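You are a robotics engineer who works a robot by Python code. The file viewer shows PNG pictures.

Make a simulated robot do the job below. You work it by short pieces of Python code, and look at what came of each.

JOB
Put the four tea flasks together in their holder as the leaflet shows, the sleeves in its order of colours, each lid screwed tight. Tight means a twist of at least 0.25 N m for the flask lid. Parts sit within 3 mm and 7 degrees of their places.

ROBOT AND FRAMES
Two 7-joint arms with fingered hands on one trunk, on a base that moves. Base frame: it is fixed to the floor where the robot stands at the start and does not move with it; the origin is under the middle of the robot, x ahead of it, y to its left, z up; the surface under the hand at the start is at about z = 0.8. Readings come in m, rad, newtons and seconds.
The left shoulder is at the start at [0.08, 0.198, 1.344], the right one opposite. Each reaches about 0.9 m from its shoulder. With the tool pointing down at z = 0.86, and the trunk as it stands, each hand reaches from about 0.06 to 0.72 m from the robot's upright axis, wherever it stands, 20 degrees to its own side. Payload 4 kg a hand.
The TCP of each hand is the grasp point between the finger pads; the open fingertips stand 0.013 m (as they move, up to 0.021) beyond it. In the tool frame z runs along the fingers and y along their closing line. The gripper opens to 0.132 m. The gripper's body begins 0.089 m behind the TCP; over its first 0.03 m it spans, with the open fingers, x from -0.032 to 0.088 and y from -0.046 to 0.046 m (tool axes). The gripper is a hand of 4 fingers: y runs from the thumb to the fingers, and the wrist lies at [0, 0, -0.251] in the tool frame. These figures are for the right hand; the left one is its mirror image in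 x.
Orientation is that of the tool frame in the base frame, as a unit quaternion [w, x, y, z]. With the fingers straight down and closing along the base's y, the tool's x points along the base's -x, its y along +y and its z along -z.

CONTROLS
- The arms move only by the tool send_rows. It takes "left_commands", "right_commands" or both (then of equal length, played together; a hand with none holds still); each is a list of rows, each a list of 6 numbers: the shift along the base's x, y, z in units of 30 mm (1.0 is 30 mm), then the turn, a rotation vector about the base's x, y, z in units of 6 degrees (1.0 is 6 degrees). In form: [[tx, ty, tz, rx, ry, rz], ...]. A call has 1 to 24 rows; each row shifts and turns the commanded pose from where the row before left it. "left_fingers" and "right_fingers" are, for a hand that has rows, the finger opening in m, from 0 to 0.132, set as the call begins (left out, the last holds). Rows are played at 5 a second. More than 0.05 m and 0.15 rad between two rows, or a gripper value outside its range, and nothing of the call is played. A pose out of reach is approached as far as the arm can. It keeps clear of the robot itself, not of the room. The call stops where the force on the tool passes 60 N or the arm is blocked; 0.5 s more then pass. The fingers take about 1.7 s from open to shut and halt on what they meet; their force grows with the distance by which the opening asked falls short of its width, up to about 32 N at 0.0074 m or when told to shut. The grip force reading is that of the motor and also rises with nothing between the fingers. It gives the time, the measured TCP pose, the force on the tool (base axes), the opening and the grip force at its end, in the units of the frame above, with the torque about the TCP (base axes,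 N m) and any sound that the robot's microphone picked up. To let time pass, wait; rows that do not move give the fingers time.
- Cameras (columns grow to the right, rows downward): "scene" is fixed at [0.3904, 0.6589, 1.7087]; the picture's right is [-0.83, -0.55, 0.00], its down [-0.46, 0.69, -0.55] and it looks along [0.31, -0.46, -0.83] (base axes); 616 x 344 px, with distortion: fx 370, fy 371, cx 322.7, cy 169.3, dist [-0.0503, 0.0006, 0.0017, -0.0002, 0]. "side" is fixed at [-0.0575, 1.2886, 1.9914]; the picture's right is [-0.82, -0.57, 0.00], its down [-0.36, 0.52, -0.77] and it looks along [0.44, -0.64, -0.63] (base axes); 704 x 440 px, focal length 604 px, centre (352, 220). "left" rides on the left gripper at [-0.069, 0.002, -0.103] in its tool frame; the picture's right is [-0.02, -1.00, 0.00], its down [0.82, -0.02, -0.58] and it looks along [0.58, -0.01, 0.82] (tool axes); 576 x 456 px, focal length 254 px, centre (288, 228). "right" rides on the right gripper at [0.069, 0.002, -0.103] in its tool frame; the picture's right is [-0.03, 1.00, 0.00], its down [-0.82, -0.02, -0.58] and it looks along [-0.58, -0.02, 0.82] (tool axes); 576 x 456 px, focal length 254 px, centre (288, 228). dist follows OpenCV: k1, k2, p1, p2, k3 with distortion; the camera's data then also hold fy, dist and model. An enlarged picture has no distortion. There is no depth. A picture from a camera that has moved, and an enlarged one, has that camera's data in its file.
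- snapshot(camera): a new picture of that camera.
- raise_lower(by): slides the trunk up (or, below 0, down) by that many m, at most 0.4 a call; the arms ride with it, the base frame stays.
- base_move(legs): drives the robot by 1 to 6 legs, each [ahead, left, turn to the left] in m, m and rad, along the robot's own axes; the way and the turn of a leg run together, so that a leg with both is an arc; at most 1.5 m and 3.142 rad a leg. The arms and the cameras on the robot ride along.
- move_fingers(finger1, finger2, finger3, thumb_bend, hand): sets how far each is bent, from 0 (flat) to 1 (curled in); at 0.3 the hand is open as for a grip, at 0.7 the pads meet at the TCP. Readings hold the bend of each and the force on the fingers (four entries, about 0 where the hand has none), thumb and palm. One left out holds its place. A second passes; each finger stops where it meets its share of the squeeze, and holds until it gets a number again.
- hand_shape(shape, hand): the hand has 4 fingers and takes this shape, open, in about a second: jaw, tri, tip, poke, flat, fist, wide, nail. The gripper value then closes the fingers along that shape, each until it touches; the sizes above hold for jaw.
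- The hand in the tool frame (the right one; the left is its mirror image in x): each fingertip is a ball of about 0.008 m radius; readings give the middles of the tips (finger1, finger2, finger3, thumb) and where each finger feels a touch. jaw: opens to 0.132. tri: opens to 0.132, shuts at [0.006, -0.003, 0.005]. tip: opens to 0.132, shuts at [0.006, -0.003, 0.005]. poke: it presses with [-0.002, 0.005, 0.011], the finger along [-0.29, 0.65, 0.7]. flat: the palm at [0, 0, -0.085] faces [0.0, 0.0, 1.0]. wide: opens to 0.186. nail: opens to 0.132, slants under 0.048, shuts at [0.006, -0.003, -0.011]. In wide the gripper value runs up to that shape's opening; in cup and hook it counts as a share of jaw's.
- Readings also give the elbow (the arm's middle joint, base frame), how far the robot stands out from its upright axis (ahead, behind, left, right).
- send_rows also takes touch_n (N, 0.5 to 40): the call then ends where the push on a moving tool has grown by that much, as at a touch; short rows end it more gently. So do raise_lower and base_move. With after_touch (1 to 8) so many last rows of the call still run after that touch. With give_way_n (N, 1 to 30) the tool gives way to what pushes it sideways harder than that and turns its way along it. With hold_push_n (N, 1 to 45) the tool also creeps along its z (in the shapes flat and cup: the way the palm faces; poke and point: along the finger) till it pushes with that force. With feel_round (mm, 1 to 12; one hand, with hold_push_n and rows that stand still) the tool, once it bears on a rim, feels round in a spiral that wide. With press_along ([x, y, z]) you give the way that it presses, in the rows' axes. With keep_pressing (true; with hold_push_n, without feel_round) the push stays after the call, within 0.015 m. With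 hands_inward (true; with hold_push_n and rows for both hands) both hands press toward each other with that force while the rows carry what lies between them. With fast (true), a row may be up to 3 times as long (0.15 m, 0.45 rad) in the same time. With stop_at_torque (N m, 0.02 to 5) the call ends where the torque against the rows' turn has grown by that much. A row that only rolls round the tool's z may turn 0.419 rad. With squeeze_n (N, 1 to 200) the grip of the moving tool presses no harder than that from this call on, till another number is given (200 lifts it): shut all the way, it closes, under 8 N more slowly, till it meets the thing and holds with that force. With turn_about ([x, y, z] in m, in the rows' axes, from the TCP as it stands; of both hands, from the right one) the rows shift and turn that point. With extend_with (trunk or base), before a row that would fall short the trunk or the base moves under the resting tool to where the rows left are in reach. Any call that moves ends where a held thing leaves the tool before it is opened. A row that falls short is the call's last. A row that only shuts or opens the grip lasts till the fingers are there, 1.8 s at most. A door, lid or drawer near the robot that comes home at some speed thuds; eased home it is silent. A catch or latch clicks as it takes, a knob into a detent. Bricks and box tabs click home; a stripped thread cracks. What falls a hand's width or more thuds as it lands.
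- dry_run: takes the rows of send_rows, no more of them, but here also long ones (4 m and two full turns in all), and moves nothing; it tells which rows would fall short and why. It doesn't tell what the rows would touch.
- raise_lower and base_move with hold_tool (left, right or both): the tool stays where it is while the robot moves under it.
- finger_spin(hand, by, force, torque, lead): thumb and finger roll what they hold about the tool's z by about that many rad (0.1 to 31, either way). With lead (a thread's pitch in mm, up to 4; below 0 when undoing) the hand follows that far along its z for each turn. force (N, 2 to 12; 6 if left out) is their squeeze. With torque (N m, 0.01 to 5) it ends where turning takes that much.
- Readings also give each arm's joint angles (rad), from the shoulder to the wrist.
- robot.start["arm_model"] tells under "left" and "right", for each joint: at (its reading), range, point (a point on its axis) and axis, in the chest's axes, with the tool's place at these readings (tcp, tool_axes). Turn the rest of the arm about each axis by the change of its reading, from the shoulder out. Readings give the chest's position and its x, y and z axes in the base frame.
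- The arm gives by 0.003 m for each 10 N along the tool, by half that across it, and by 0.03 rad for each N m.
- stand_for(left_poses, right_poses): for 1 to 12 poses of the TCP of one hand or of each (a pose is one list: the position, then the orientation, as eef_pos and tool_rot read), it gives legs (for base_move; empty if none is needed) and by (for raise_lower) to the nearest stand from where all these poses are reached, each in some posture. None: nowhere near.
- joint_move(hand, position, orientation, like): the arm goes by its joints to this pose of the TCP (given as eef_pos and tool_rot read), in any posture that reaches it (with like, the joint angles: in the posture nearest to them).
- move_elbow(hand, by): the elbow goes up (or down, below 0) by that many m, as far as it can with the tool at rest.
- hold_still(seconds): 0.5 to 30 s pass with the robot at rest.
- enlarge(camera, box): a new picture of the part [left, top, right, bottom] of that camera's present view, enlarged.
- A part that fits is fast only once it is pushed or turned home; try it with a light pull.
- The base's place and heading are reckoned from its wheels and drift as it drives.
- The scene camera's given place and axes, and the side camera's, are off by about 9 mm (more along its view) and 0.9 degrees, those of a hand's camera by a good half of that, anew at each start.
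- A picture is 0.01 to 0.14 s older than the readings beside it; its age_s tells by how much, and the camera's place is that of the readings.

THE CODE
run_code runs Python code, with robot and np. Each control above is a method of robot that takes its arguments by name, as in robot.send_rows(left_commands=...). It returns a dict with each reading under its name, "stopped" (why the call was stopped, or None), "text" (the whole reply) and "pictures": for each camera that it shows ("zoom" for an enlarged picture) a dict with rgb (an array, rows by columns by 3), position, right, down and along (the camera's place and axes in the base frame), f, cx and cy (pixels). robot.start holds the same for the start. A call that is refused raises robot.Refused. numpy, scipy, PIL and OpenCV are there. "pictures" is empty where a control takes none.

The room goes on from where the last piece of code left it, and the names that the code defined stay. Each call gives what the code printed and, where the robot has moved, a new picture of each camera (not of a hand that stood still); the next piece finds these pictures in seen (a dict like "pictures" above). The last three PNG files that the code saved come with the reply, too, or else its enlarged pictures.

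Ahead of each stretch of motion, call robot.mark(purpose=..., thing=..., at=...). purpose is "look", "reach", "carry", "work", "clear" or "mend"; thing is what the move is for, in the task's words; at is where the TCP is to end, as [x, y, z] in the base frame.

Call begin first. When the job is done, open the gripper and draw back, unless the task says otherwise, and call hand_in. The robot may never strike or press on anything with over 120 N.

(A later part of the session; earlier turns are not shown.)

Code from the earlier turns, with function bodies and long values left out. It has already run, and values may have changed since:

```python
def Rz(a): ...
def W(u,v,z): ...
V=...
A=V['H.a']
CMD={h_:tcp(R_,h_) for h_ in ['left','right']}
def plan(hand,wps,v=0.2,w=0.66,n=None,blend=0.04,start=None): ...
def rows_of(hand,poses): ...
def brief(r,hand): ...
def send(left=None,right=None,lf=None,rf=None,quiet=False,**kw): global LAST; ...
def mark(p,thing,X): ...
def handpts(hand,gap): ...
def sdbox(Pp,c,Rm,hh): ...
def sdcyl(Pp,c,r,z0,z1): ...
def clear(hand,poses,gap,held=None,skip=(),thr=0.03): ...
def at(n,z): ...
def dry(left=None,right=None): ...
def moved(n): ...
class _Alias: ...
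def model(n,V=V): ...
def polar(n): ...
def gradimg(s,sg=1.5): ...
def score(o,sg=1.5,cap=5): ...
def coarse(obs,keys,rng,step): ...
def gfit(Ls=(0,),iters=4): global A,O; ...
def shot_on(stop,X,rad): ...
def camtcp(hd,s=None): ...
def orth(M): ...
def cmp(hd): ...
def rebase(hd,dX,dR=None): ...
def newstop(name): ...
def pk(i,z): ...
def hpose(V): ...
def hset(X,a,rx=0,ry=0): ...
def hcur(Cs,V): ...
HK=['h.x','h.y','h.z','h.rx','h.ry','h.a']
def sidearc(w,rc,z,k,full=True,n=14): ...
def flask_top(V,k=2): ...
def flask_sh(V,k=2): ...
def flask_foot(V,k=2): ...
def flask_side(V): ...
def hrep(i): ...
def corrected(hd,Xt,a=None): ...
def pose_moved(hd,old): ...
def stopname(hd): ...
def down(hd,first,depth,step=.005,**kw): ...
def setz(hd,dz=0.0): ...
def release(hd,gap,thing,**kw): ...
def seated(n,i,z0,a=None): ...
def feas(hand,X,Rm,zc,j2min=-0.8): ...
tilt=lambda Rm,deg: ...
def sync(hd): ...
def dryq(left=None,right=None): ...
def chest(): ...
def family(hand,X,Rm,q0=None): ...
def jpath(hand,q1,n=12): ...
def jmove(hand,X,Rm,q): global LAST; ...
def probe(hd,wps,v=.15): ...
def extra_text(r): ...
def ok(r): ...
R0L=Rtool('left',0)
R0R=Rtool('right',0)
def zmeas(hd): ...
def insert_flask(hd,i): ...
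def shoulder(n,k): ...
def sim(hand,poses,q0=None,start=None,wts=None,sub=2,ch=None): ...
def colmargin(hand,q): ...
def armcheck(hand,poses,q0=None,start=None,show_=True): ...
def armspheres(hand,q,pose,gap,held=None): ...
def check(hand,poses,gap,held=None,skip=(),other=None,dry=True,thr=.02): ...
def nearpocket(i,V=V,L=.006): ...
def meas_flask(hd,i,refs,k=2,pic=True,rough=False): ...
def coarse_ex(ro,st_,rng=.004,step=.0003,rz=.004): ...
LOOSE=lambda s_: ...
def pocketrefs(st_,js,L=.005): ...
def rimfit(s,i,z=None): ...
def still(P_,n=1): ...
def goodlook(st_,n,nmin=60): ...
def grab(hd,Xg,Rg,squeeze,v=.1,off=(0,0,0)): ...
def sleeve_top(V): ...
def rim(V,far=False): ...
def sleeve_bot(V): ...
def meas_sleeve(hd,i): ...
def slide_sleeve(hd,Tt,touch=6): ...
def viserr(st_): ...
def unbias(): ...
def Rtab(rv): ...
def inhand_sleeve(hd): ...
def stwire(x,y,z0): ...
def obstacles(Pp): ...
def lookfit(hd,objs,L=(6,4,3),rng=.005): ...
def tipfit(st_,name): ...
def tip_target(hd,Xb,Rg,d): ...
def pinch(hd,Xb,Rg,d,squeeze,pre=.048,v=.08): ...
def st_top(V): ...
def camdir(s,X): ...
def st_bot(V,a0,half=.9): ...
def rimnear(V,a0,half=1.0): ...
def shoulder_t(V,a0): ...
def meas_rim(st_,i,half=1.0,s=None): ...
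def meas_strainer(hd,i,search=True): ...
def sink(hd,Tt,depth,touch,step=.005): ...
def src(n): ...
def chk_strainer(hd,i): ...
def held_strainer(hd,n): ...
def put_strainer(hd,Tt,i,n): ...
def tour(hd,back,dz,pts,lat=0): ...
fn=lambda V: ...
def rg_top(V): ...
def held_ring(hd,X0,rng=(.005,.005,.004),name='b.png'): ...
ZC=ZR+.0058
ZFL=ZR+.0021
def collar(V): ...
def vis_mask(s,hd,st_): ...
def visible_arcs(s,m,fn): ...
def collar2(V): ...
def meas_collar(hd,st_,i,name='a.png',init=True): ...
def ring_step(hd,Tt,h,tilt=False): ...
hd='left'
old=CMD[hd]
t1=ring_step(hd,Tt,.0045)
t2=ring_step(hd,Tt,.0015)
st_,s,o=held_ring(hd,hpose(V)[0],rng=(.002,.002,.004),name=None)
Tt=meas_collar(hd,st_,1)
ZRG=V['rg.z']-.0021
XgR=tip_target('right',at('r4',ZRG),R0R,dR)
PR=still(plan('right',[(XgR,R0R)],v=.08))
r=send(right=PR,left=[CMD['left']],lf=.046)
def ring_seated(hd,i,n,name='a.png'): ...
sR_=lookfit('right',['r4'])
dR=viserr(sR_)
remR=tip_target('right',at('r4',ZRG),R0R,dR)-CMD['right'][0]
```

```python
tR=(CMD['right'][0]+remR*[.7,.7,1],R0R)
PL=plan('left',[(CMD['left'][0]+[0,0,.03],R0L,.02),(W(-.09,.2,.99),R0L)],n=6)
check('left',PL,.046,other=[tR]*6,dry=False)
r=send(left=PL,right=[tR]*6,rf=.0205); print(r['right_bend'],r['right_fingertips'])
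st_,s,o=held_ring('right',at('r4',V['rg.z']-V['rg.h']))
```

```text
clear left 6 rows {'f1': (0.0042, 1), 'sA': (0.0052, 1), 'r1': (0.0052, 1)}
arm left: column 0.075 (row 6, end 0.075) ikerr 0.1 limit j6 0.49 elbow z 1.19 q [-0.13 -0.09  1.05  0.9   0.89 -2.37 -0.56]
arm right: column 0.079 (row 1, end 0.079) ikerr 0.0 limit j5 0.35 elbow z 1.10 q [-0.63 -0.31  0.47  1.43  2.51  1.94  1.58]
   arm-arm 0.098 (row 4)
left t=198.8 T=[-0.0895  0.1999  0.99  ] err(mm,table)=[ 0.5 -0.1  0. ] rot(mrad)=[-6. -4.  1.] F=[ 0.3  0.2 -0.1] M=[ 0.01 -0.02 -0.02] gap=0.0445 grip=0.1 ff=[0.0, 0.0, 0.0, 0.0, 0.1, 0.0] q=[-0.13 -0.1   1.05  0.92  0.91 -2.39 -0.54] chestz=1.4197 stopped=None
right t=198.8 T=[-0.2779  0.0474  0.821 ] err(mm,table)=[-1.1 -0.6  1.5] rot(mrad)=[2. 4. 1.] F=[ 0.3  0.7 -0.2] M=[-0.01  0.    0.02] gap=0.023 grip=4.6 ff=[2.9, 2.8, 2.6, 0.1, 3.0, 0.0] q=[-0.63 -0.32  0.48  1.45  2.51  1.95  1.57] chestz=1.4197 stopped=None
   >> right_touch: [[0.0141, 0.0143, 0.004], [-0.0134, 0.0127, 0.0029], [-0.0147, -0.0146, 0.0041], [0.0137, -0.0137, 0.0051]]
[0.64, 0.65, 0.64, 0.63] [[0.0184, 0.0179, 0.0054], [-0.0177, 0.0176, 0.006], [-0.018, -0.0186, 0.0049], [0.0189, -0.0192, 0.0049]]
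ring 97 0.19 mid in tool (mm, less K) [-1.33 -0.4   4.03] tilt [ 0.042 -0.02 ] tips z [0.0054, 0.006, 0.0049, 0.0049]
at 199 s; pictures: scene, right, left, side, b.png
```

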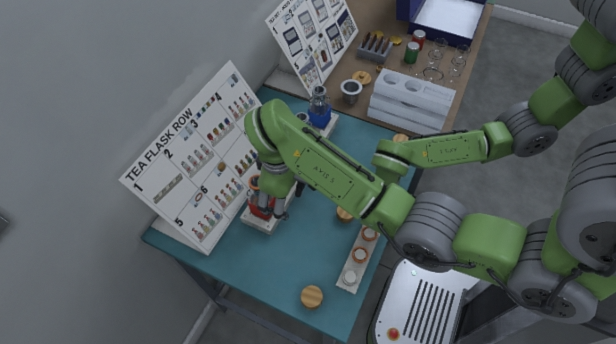

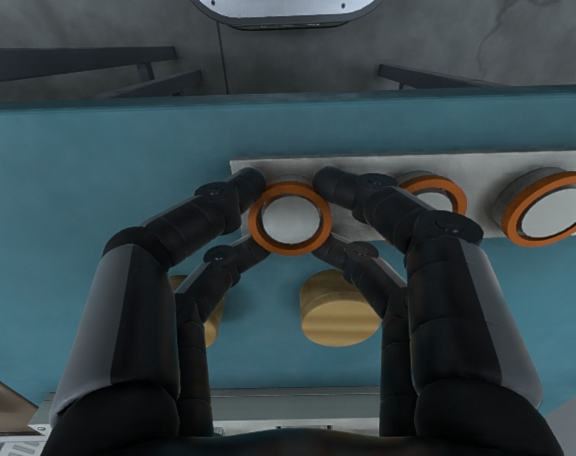

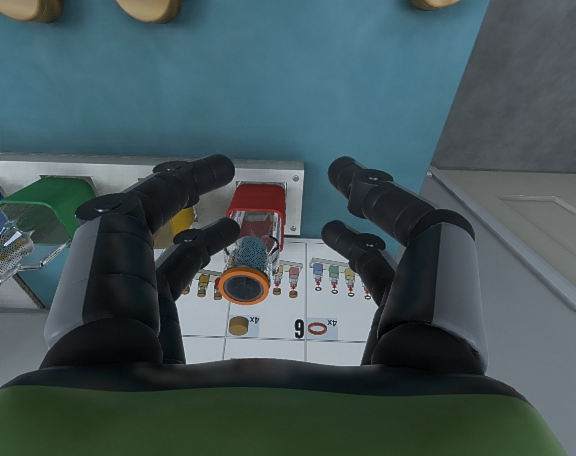

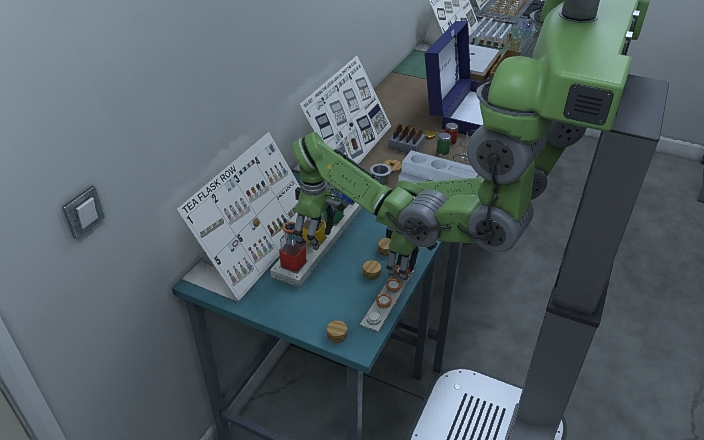

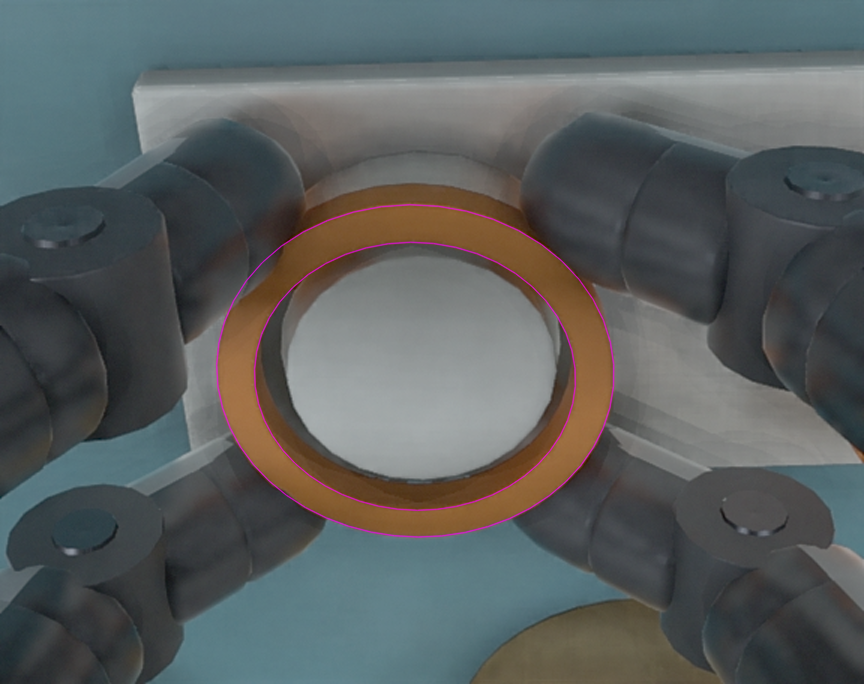

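```python
hd='right'; X,Rm=hpose(V); Xc,Rc=CMD[hd]; offS=Xc-X; print(np.round(Rz(-A)@offS*1000,1))
hvR=pk(4,ZC+.007)+offS+Rz(A)@np.array([.001,-.0015,0])
PR=plan(hd,[(Xc+[0,0,.05],Rc,.025),(W(-.09,-.11,.995),Rc,.07),(hvR+[0,0,.014],Rc,.014),(hvR,Rc)],v=.21); PR=still([(Xc+[0,0,.006],Rc)]+PR)
XhL=tip_target('left',at('r2',V['rg.z']+.025),R0L,[0,0,1])
PL=[CMD['left']]*3+plan('left',[(XhL+[0,0,.04],R0L,.04),(XhL,R0L)],n=len(PR)-5)
g=check(hd,PR,.021,other=PL,skip=('r4','table')); clear('left',PL,.046)
if g:
    mark('carry','gasket ring',hvR); old=CMD[hd]; r=send(left=PL,right=PR,squeeze_n=3); pose_moved(hd,old)
    st_,s,o=held_ring(hd,hpose(V)[0],name=None); Tt=meas_collar(hd,st_,4)
```

```text
[-0.4  1.3  6.7]
clear right 14 rows {'r3': (0.0126, 1), 'f4': (-0.0014, 14), 'sD': (-0.0032, 14)}
arm right: column 0.044 (row 6, end 0.159) ikerr 0.2 limit j5 0.37 elbow z 1.10 q [0.07 0.42 0.54 0.8  2.36 2.2  0.73]
arm left: column 0.032 (row 6, end 0.059) ikerr 0.1 limit j2 0.45 elbow z 1.13 q [-0.3  -0.67  0.86  1.4   0.63 -1.94 -0.64]
   arm-arm 0.083 (row 3)
dry: every row is in reach
clear left 12 rows {'r2': (0.016, 12), 'r3': (0.0173, 12)}
left t=202.1 T=[-0.278   0.1741  0.8516] err(mm,table)=[-0.6 -2.3  2.1] rot(mrad)=[-6. -2.  1.] F=[0.3 0.2 0. ] M=[-0.03  0.   -0.01] gap=0.0445 grip=0.0 ff=[0.1, 0.0, 0.0, 0.0, 0.1, 0.0] q=[-0.32 -0.69  0.88  1.38  0.62 -1.91 -0.64] chestz=1.426 stopped=None
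right t=202.1 T=[ 0.0005 -0.1744  0.9741] err(mm,table)=[-0.  -2.5  0.8] rot(mrad)=[2. 4. 1.] F=[-0.8 -0.6 -0.2] M=[ 0.01 -0.01 -0.01] gap=0.0239 grip=2.8 ff=[2.1, 1.9, 2.0, 0.0, 2.0, 0.1] q=[0.07 0.42 0.53 0.82 2.36 2.2  0.72] chestz=1.426 stopped=None
   >> right_touch: [[0.014, 0.0144, 0.0032], [-0.0135, 0.0126, 0.0029], [-0.0142, -0.0138, 0.0036], [0.0137, -0.0142, 0.0041]]
ring 97 0.18 mid in tool (mm, less K) [-1.41 -0.36  3.84] tilt [ 0.058 -0.014] tips z [0.0029, 0.006, 0.0054, 0.0049]
collar 111 0.38 vs nominal [ 3.3 -2.6 -1.4] sd [0.17 0.06 0.25] | ring bottom vs flange top [-2.19  0.58 10.98] tilt [ 0.058 -0.014]
at 202 s; pictures: scene, right, left, side, a.png
```

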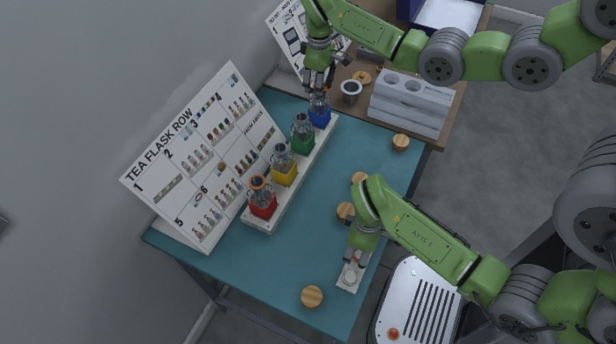

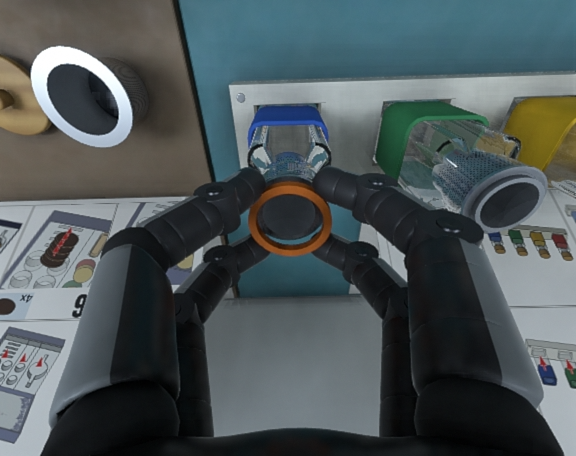

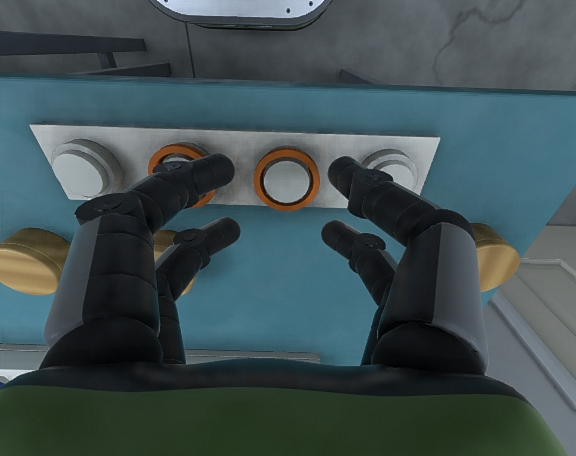

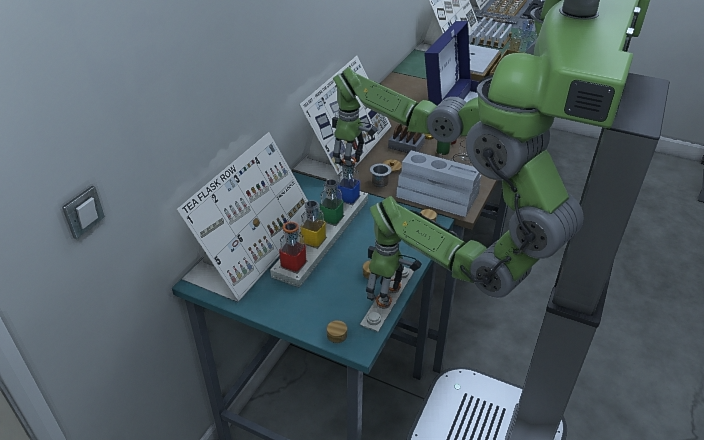

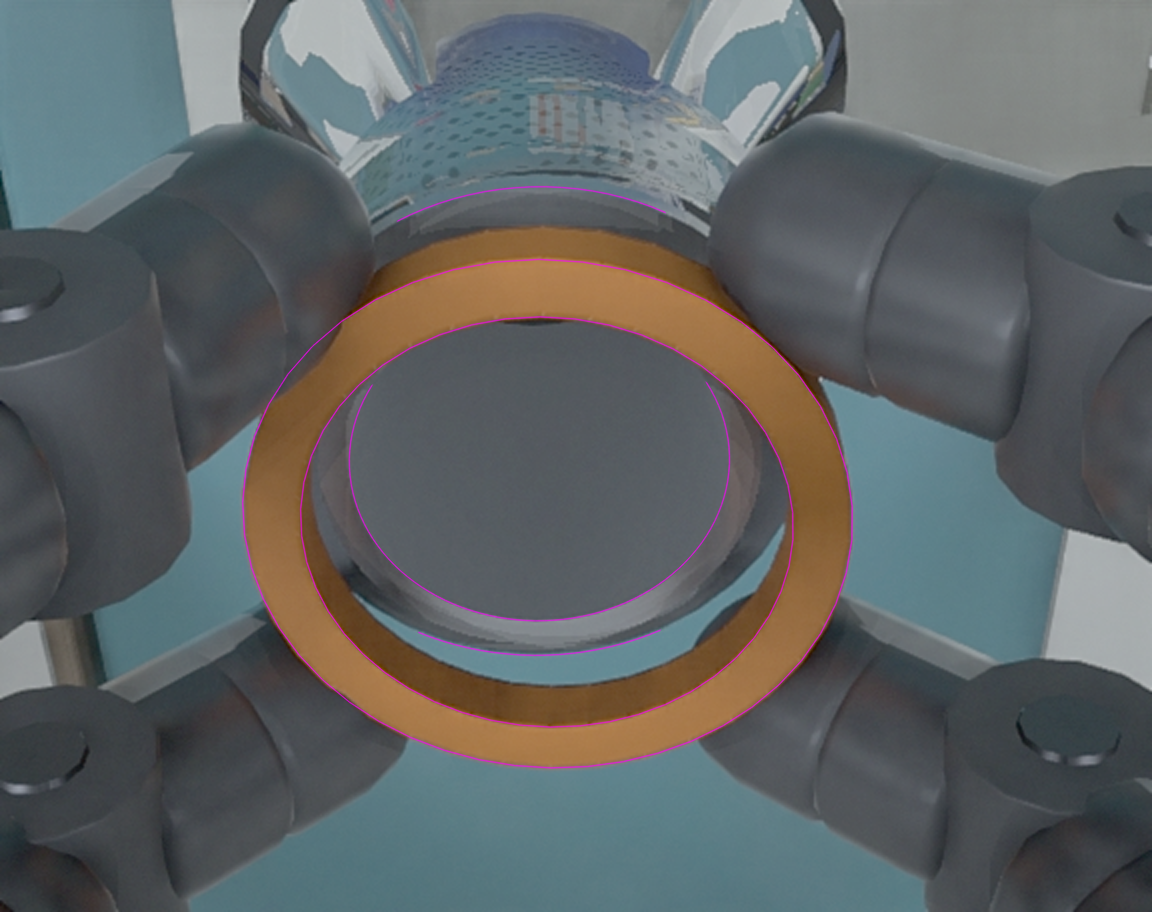

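```python
HR={k:V[k] for k in HK}
sL=lookfit('left',['r2']); dL=viserr(sL); ZRG=V['rg.z']-.0017
XgL=tip_target('left',at('r2',ZRG),R0L,dL); PL=still(plan('left',[(XgL,R0L)],n=3)); clear('left',PL,.046,thr=.012)
hd='right'; tg=ring_step(hd,Tt,.006); old=CMD[hd]
r=send(left=PL,right=[(np.r_[tg[0][:2],(tg[0][2]+2*old[0][2])/3],tg[1]),(np.r_[tg[0][:2],(2*tg[0][2]+old[0][2])/3],tg[1]),tg,tg]); pose_moved(hd,old)
st_,s,o=held_ring(hd,hpose(V)[0],rng=(.003,.003,.003),name=None); Tt=meas_collar(hd,st_,4)
sL=lookfit('left',['r2']); dL=viserr(sL); remL=tip_target('left',at('r2',ZRG),R0L,dL)-CMD['left'][0]; print('left remaining',np.round(Rz(-A)@remL*1000,1))
```

```text
l77 {'r2': (147, 0.08)} extra(table) [1.  1.5 1.2] [ 0. -0.  0.]
   seen err [-0.  -2.3  3.1]
clear left 4 rows {'r2': (0.0044, 4), 'r3': (0.0052, 4), 'table': (0.0034, 3)}
left t=203.2 T=[-0.2764  0.1772  0.8214] err(mm,table)=[ 1.  -1.5  0.7] rot(mrad)=[-4.  0.  3.] F=[-0.2 -0.1  0.9] M=[0.   0.03 0.02] gap=0.0445 grip=0.1 ff=[0.0, 0.0, 0.0, 0.1, 0.0, 0.0] q=[-0.3  -0.64  0.81  1.33  0.57 -1.81 -0.71] chestz=1.426 stopped=None
right t=203.2 T=[ 0.0025 -0.1735  0.9702] err(mm,table)=[-0.3 -1.   1.9] rot(mrad)=[2. 4. 1.] F=[0.  0.3 0.2] M=[0.02 0.03 0.02] gap=0.0239 grip=3.0 ff=[2.2, 1.9, 2.1, 0.1, 1.9, 0.0] q=[0.07 0.43 0.51 0.81 2.38 2.18 0.74] chestz=1.426 stopped=None
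   >> right_touch: [[0.0148, 0.013, 0.0028], [-0.0145, 0.0135, 0.0036], [-0.0147, -0.0139, 0.0038], [0.0142, -0.0139, 0.0046]]
ring 97 0.17 mid in tool (mm, less K) [-1.42 -0.36  3.82] tilt [ 0.057 -0.018] tips z [0.0029, 0.006, 0.0054, 0.0049]
collar 111 0.3 vs nominal [ 1.7 -2.1 -0.4] sd [0.16 0.05 0.23] | ring bottom vs flange top [0.34 0.66 5.76] tilt [ 0.057 -0.018]
l79 {'r2': (147, 0.1)} extra(table) [2.  0.4 0.7] [ 0. -0.  0.]
   seen err [ 1.  -1.1  1.9]
left remaining [-1.  -1.2  1.2]
at 203 s; pictures: scene, right, left, side, a.png
```

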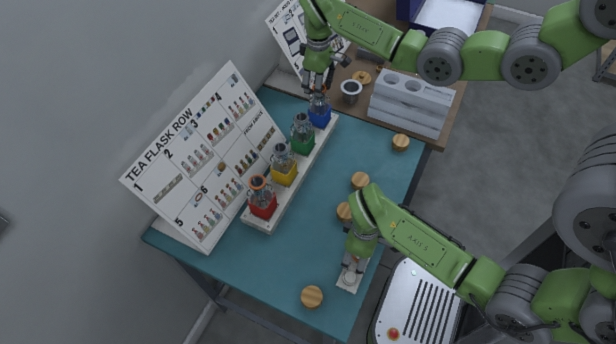

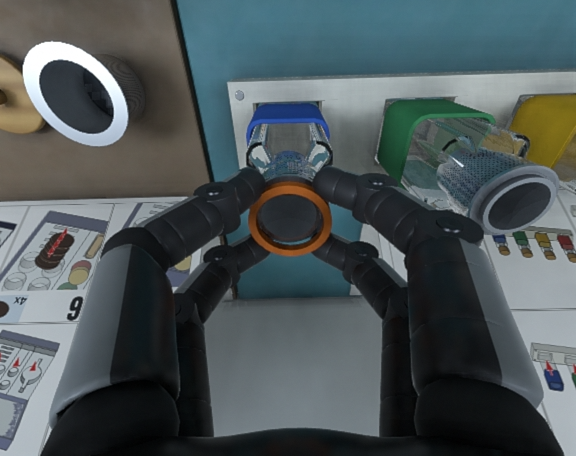

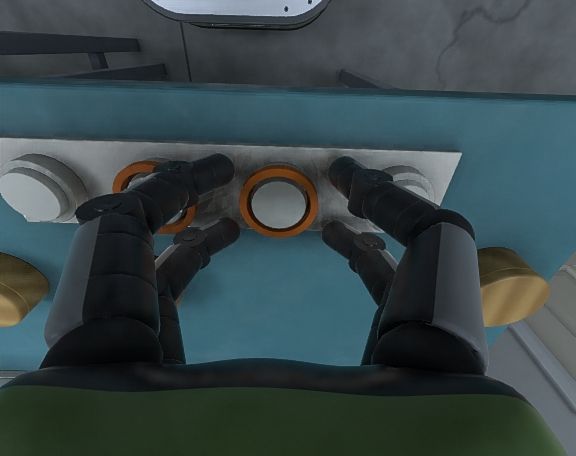

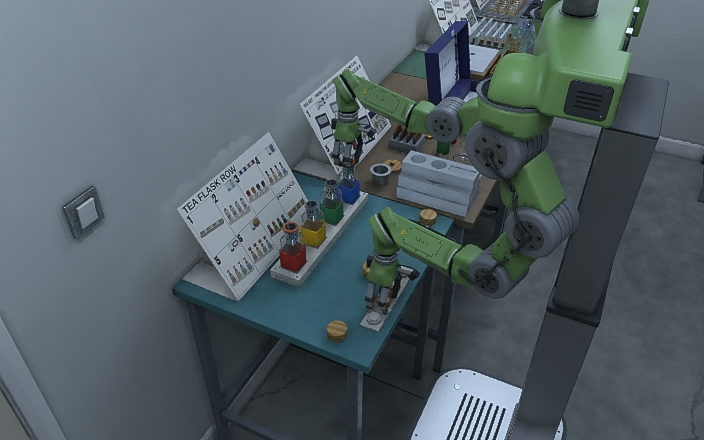

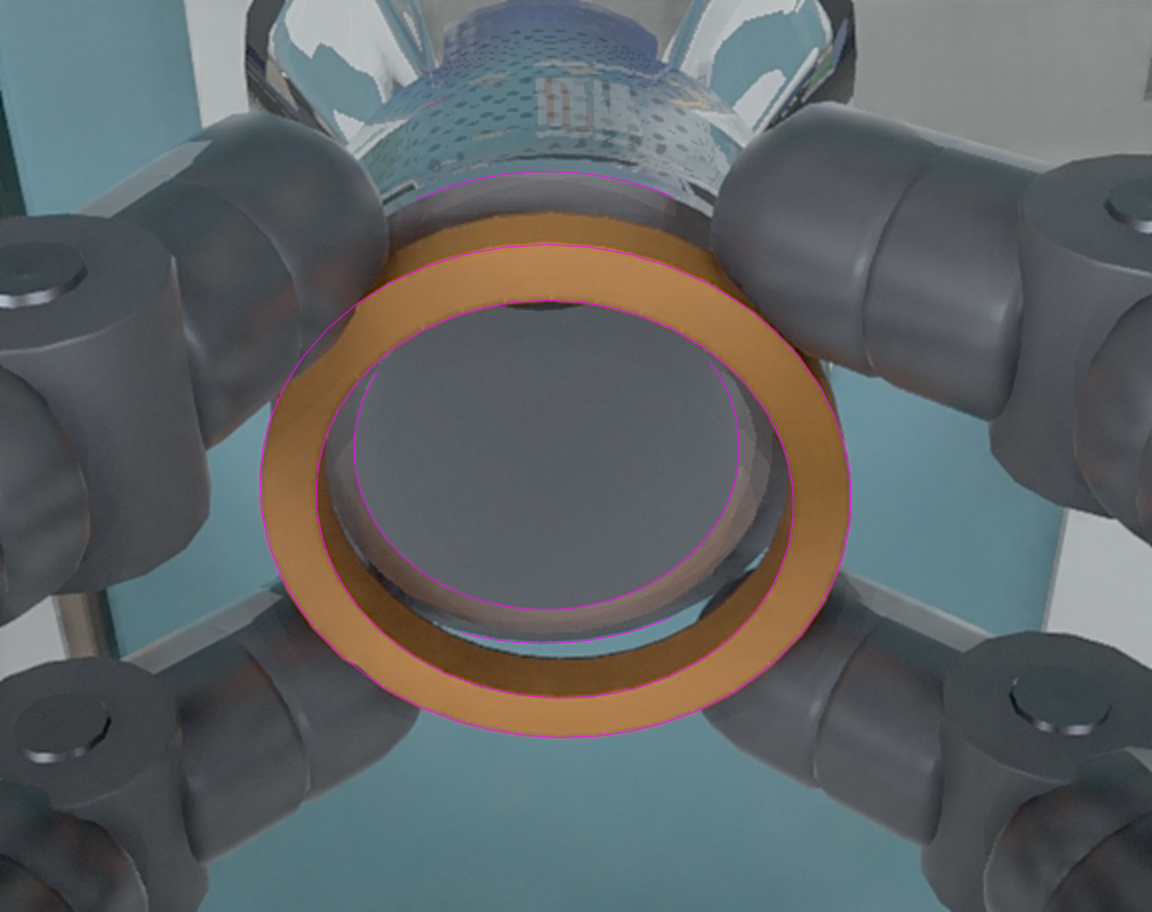

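```python
old=CMD[hd]; t1=ring_step(hd,Tt,.0053); t2=ring_step(hd,Tt,.0013); tm=((t1[0]+t2[0])/2,t1[1])
tL=(CMD['left'][0]+remL*[.7,.7,.8],R0L)
r=send(right=[t1,t1,tm,t2,t2,t2],left=[tL]*6,lf=.0215,squeeze_n=3); pose_moved(hd,old)
st_,s,o=held_ring(hd,hpose(V)[0],rng=(.002,.002,.004),name=None); Tt=meas_collar(hd,st_,4); HR={k:V[k] for k in HK}
print(r['left_bend']); held_ring('left',at('r2',V['rg.z']-V['rg.h'])); HL={k:V[k] for k in HK}
```

```text
left t=204.9 T=[-0.2774  0.176   0.8239] err(mm,table)=[ 0.6 -1.8  2.2] rot(mrad)=[-4. -2.  1.] F=[-0.5  0.1  0.6] M=[ 0.    0.01 -0.02] gap=0.0206 grip=1.9 ff=[2.3, 1.1, 2.2, 0.0, 1.4, 0.0] q=[-0.3  -0.64  0.81  1.33  0.57 -1.81 -0.7 ] chestz=1.426 stopped=None
right t=204.9 T=[ 0.0029 -0.1754  0.9661] err(mm,table)=[ 0.5 -2.2  2.3] rot(mrad)=[2. 2. 1.] F=[-0.3  0.2  3.3] M=[0.04 0.01 0.02] gap=0.0238 grip=3.2 ff=[3.1, 1.7, 2.1, 0.1, 1.6, 0.0] q=[0.07 0.43 0.5  0.81 2.39 2.17 0.74] chestz=1.426 stopped=None
   >> left_touch: [[-0.014, 0.0139, 0.0042], [0.0137, 0.0154, 0.0046], [0.0145, -0.0146, 0.0044], [-0.0154, -0.0121, 0.005]] | right_touch: [[0.0132, 0.0134, 0.0046], [-0.0145, 0.0127, 0.0049], [-0.0136, -0.0145, 0.0048], [0.0149, -0.0137, 0.0055]]
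ring 96 0.15 mid in tool (mm, less K) [-1.49 -0.22  3.7 ] tilt [ 0.061 -0.011] tips z [0.0029, 0.006, 0.0053, 0.0036]
collar 110 0.16 vs nominal [ 3.5 -3.3 -0.2] sd [0.14 0.05 0.24] | ring bottom vs flange top [0.24 0.33 2.74] tilt [ 0.061 -0.011]
[0.64, 0.64, 0.64, 0.64]
ring 89 0.17 mid in tool (mm, less K) [1.07 0.63 5.08] tilt [-0.003 -0.008] tips z [0.0048, 0.0035, 0.0048, 0.0053]
at 205 s; pictures: scene, right, left, side, a.png, b.png
```

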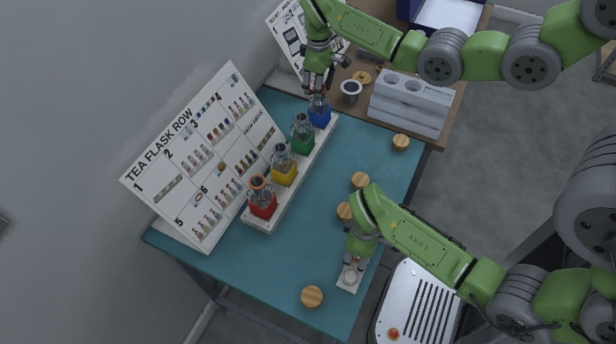

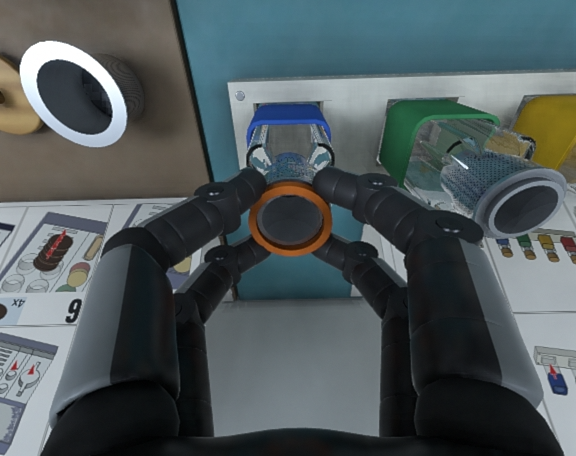

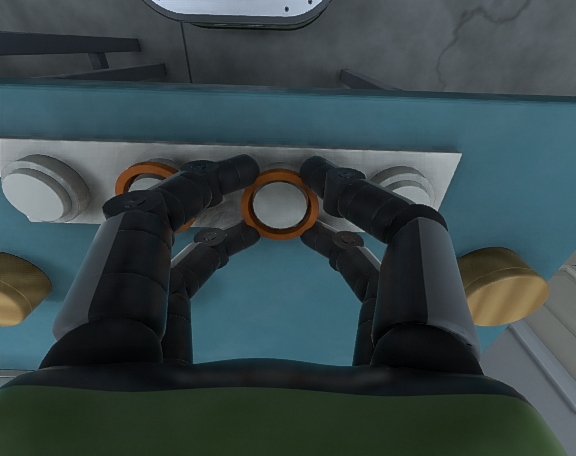

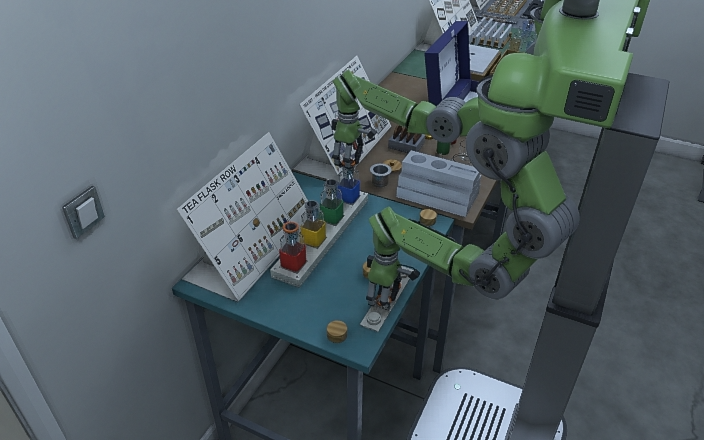

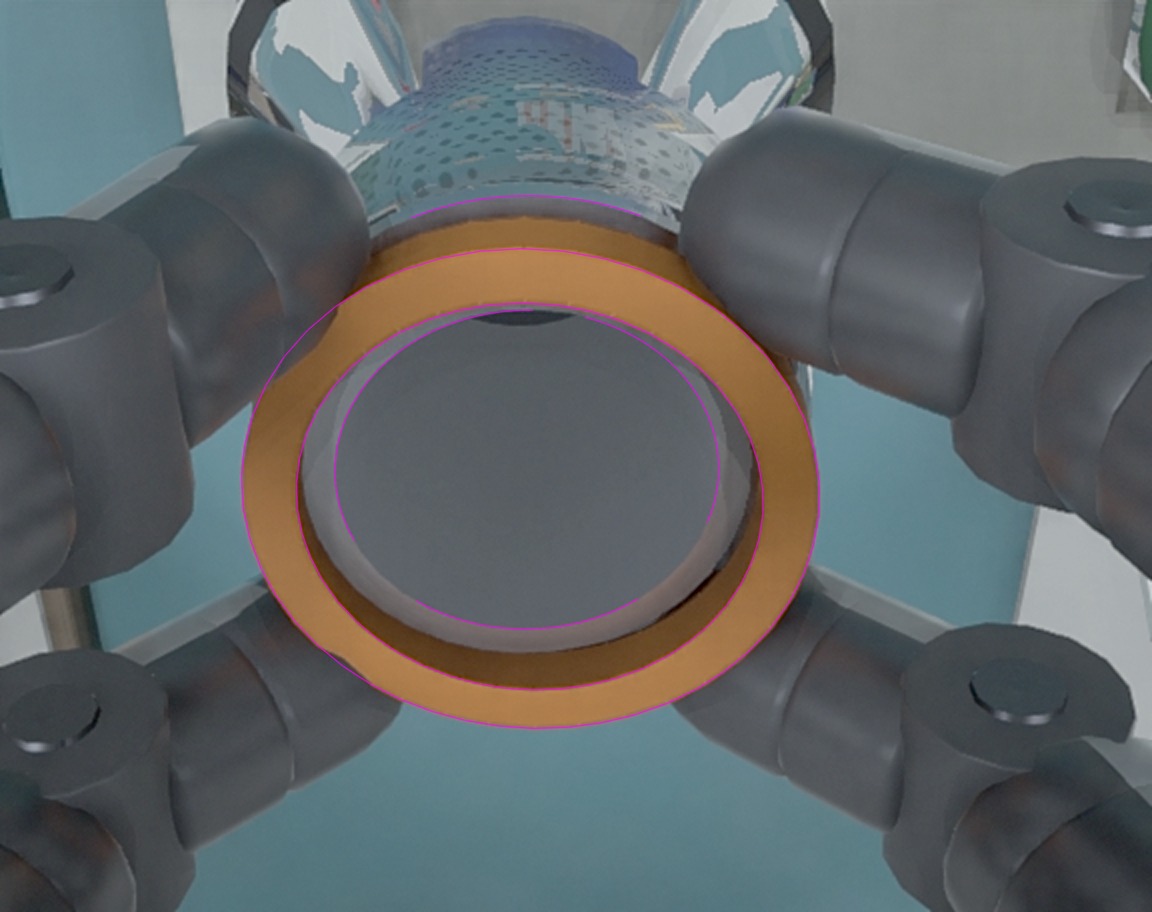

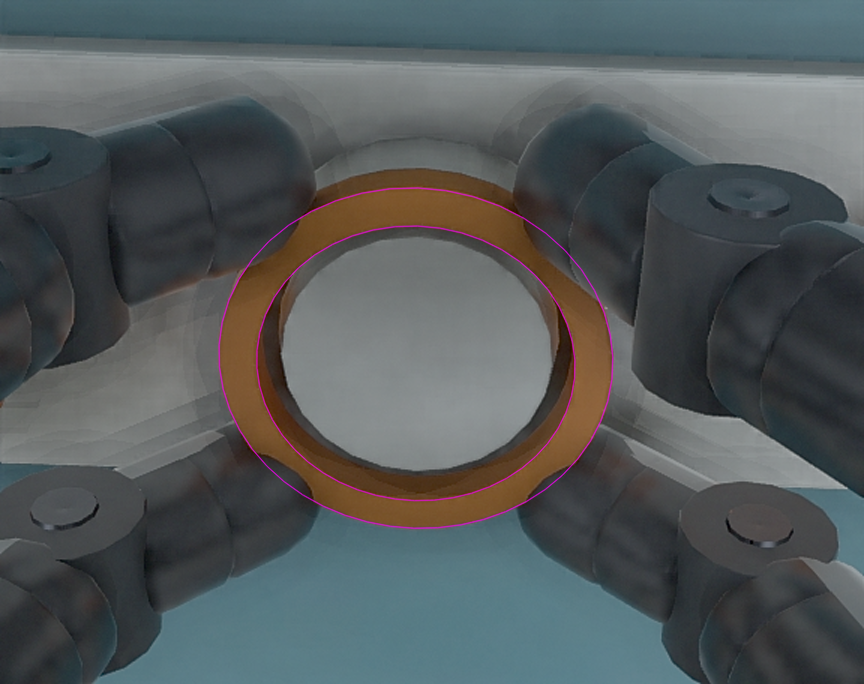

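```python
r=release('right',.046,'gasket ring'); ring_seated('right',4,'r4')
```

```text
>> left_touch: [[-0.0132, 0.0134, 0.0063], [0.0142, 0.0142, 0.0045], [0.0135, -0.0145, 0.0052], [-0.0151, -0.0129, 0.0046]]
ring 98 0.1 mid in tool (mm, less K) [-1.57 -0.4   5.11] tilt [-0.001 -0.003] tips z [0.0055, 0.005, 0.0045, 0.0051]
collar 81 0.09 vs nominal [ 2.8 -3.9  0.9] sd [0.18 0.05 0.32] | ring bottom vs flange top [-0.01  0.28 -0.32] tilt [-0.001 -0.003]
at 207 s; pictures: scene, right, side, a.png
```

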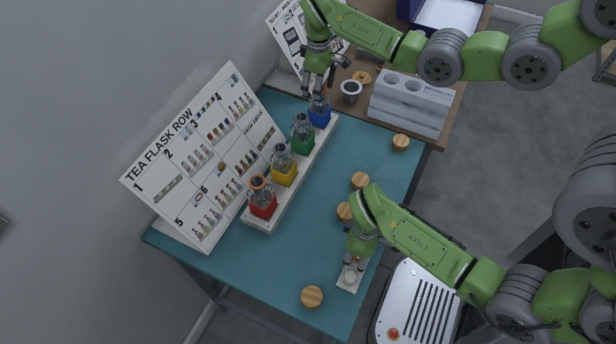

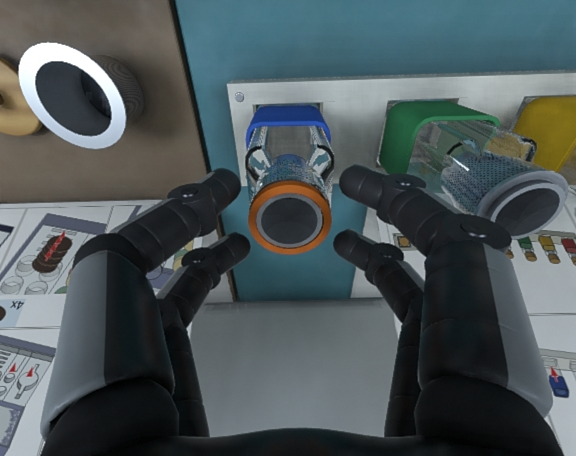

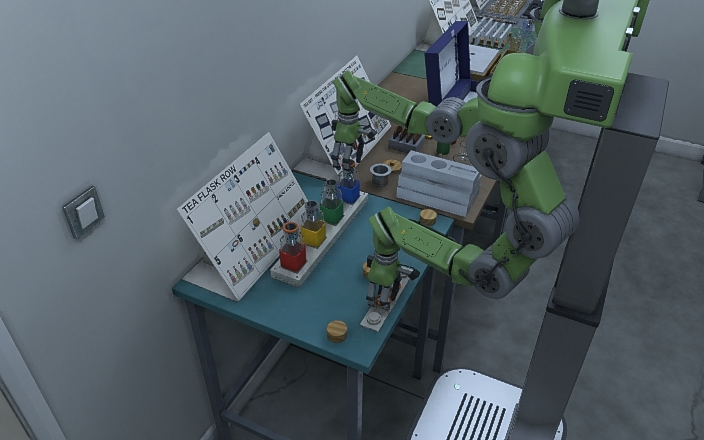

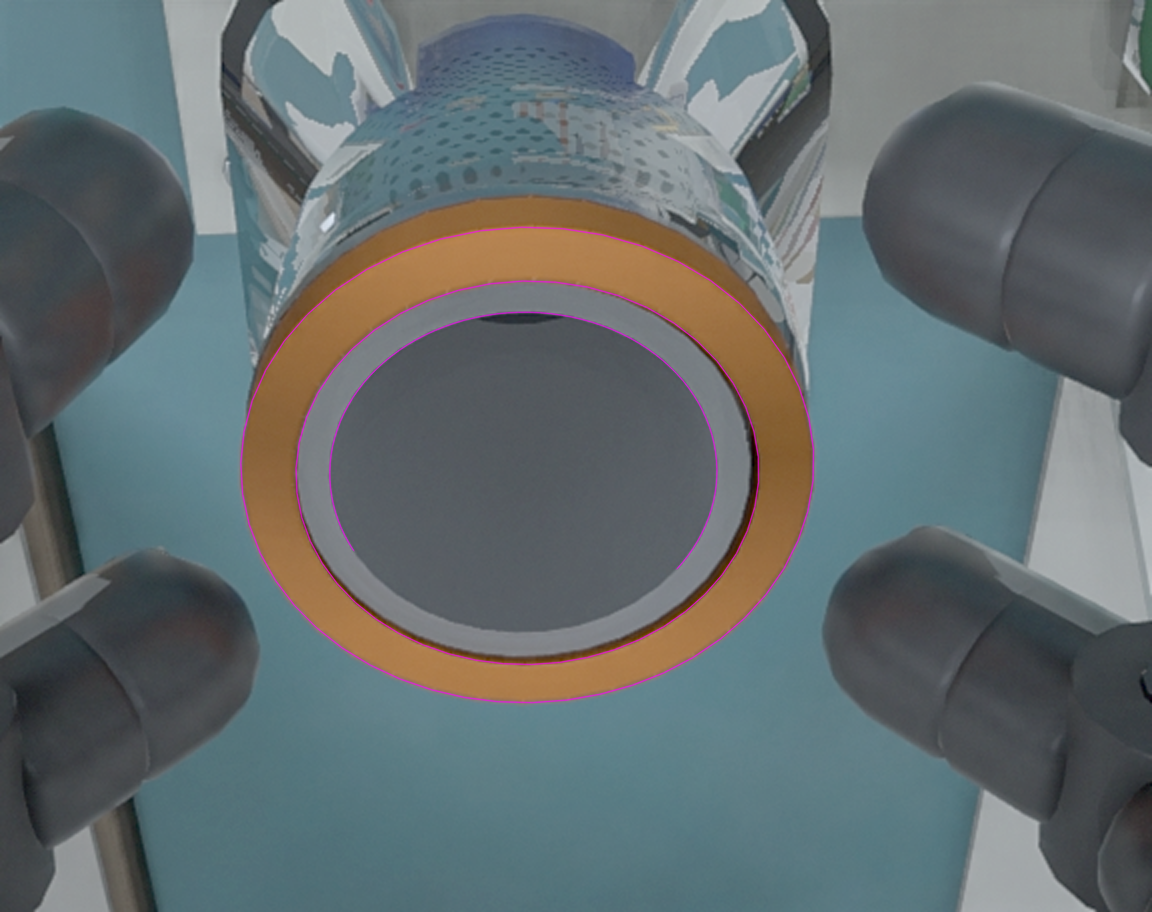

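```python
hd='left'; held_ring('left',at('r2',V['rg.z']-V['rg.h']),name=None); X,Rm=hpose(V); Xc,Rc=CMD[hd]; offS=Xc-X; print(np.round(Rz(-A)@offS*1000,1))
hvL=pk(2,ZC+.007)+offS+Rz(A)@np.array([.001,-.001,0])
PL=plan(hd,[(Xc+[0,0,.05],Rc,.025),(W(-.09,.09,.995),Rc,.07),(hvL+[0,0,.014],Rc,.014),(hvL,Rc)],v=.21); PL=still([(Xc+[0,0,.006],Rc)]+PL)
XhR=tip_target('right',at('r3',V['rg.z']+.025),R0R,[-2,0,2])
for tgt in (XhR,W(-.26,.03,.87),W(-.24,-.02,.89)):
    PR=plan('right',[(CMD['right'][0]+[0,0,.03],R0R,.02),(W(-.13,-.13,.98),R0R,.07),(tgt,R0R)],n=len(PL)-1)
    print(check(hd,PL,.021,other=PR,skip=('r2','table'),dry=False))
```

```text
ring 93 0.2 mid in tool (mm, less K) [1.06 0.47 5.29] tilt [0.005 0.005] tips z [0.0062, 0.0053, 0.0048, 0.0051]
[-1.1  3.2  9.8]
clear left 13 rows {'r3': (0.0148, 1), 'sB': (-0.0027, 12), 'f2': (0.0013, 13)}
arm left: column 0.050 (row 6, end 0.178) ikerr 0.1 limit j2 0.46 elbow z 1.13 q [-0.35  0.59  0.53  0.51  0.66 -1.99 -0.56]
arm right: column 0.044 (row 7, end 0.077) ikerr 0.1 limit j6 0.39 elbow z 1.11 q [-0.78 -0.17  0.45  1.38  2.46  2.03  1.67]
   arm-arm 0.005 (row 10)
False
clear left 13 rows {'r3': (0.0148, 1), 'sB': (-0.0027, 12), 'f2': (0.0013, 13)}
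arm left: column 0.050 (row 6, end 0.178) ikerr 0.1 limit j2 0.46 elbow z 1.13 q [-0.35  0.59  0.53  0.51  0.66 -1.99 -0.56]
arm right: column 0.040 (row 7, end 0.075) ikerr 0.1 limit j6 0.39 elbow z 1.11 q [-0.56 -0.35  0.56  1.51  2.4   2.13  1.4 ]
   arm-arm 0.042 (row 12)
True
clear left 13 rows {'r3': (0.0148, 1), 'sB': (-0.0027, 12), 'f2': (0.0013, 13)}
arm left: column 0.050 (row 6, end 0.178) ikerr 0.1 limit j2 0.46 elbow z 1.13 q [-0.35  0.59  0.53  0.51  0.66 -1.99 -0.56]
arm right: column 0.038 (row 8, end 0.060) ikerr 0.1 limit j6 0.39 elbow z 1.12 q [-0.39 -0.4   0.64  1.53  2.36  2.21  1.18]
   arm-arm 0.064 (row 12)
True
at 207 s; pictures: 771_zoom.png
```

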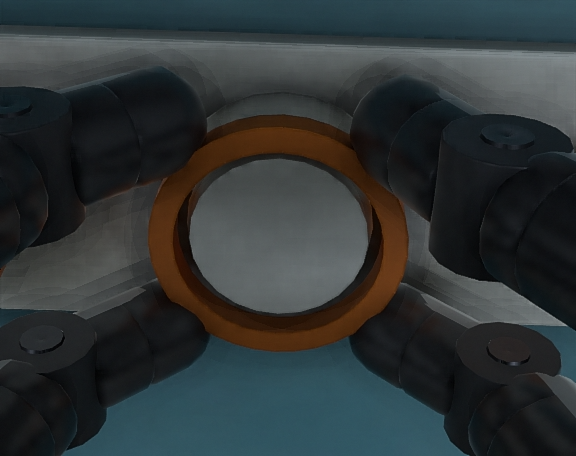

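```python
hvL=pk(2,ZC+.006)+offS+Rz(A)@np.array([.001,-.0025,0])
PL=plan(hd,[(Xc+[0,0,.05],Rc,.025),(W(-.09,.09,.995),Rc,.07),(hvL+[0,0,.014],Rc,.014),(hvL,Rc)],v=.21); PL=still([(Xc+[0,0,.006],Rc)]+PL)
PR=plan('right',[(CMD['right'][0]+[0,0,.03],R0R,.02),(W(-.13,-.13,.98),R0R,.07),(W(-.26,.02,.88),R0R)],n=len(PL)-1)
g=check(hd,PL,.021,other=PR,skip=('r2','table')); clear('right',PR,.046)
if g:
    mark('carry','gasket ring',hvL); old=CMD[hd]; r=send(left=PL,right=PR); pose_moved(hd,old)
    st_,s,o=held_ring(hd,hpose(V)[0],name=None); Tt=meas_collar(hd,st_,2)
```

```text
clear left 13 rows {'r3': (0.0148, 1), 'sB': (-0.0025, 13), 'f2': (0.0006, 13)}
arm left: column 0.050 (row 6, end 0.178) ikerr 0.1 limit j2 0.46 elbow z 1.13 q [-0.36  0.6   0.52  0.51  0.66 -1.99 -0.56]
arm right: column 0.039 (row 8, end 0.075) ikerr 0.1 limit j6 0.39 elbow z 1.11 q [-0.53 -0.38  0.59  1.53  2.38  2.17  1.35]
   arm-arm 0.042 (row 12)
dry: every row is in reach
clear right 12 rows {'f4': (0.0045, 1), 'sD': (0.0052, 1), 'r4': (0.0052, 1)}
left t=211.1 T=[-0.0005  0.0569  0.9766] err(mm,table)=[-0.4 -1.   1.2] rot(mrad)=[-4. -2.  1.] F=[ 0.4 -0.3 -0.9] M=[-0.   -0.02  0.03] gap=0.0212 grip=1.0 ff=[1.0, 0.8, 1.2, 0.0, 1.1, 0.1] q=[-0.36  0.58  0.54  0.51  0.66 -2.   -0.55] chestz=1.4256 stopped=None
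right t=211.1 T=[-0.26    0.0205  0.8829] err(mm,table)=[-0.   0.5  2.9] rot(mrad)=[2. 4. 1.] F=[-0.2 -0.9 -0.3] M=[-0.01  0.03  0.01] gap=0.0466 grip=0.0 ff=[0.0, 0.1, 0.1, 0.0, 0.0, 0.1] q=[-0.53 -0.4   0.61  1.54  2.38  2.18  1.34] chestz=1.4256 stopped=None
   >> left_touch: [[-0.0128, 0.014, 0.0052], [0.014, 0.0148, 0.0054], [0.0129, -0.0153, 0.0047], [-0.0135, -0.0136, 0.0054]]
ring 89 0.16 mid in tool (mm, less K) [1.31 0.64 5.77] tilt [ 0.001 -0.008] tips z [0.0062, 0.0053, 0.0048, 0.0047]
collar 117 0.22 vs nominal [ 1.5 -1.4  1. ] sd [0.16 0.05 0.25] | ring bottom vs flange top [-0.76  0.32  9.03] tilt [ 0.001 -0.008]
at 211 s; pictures: scene, right, left, side, a.png
```

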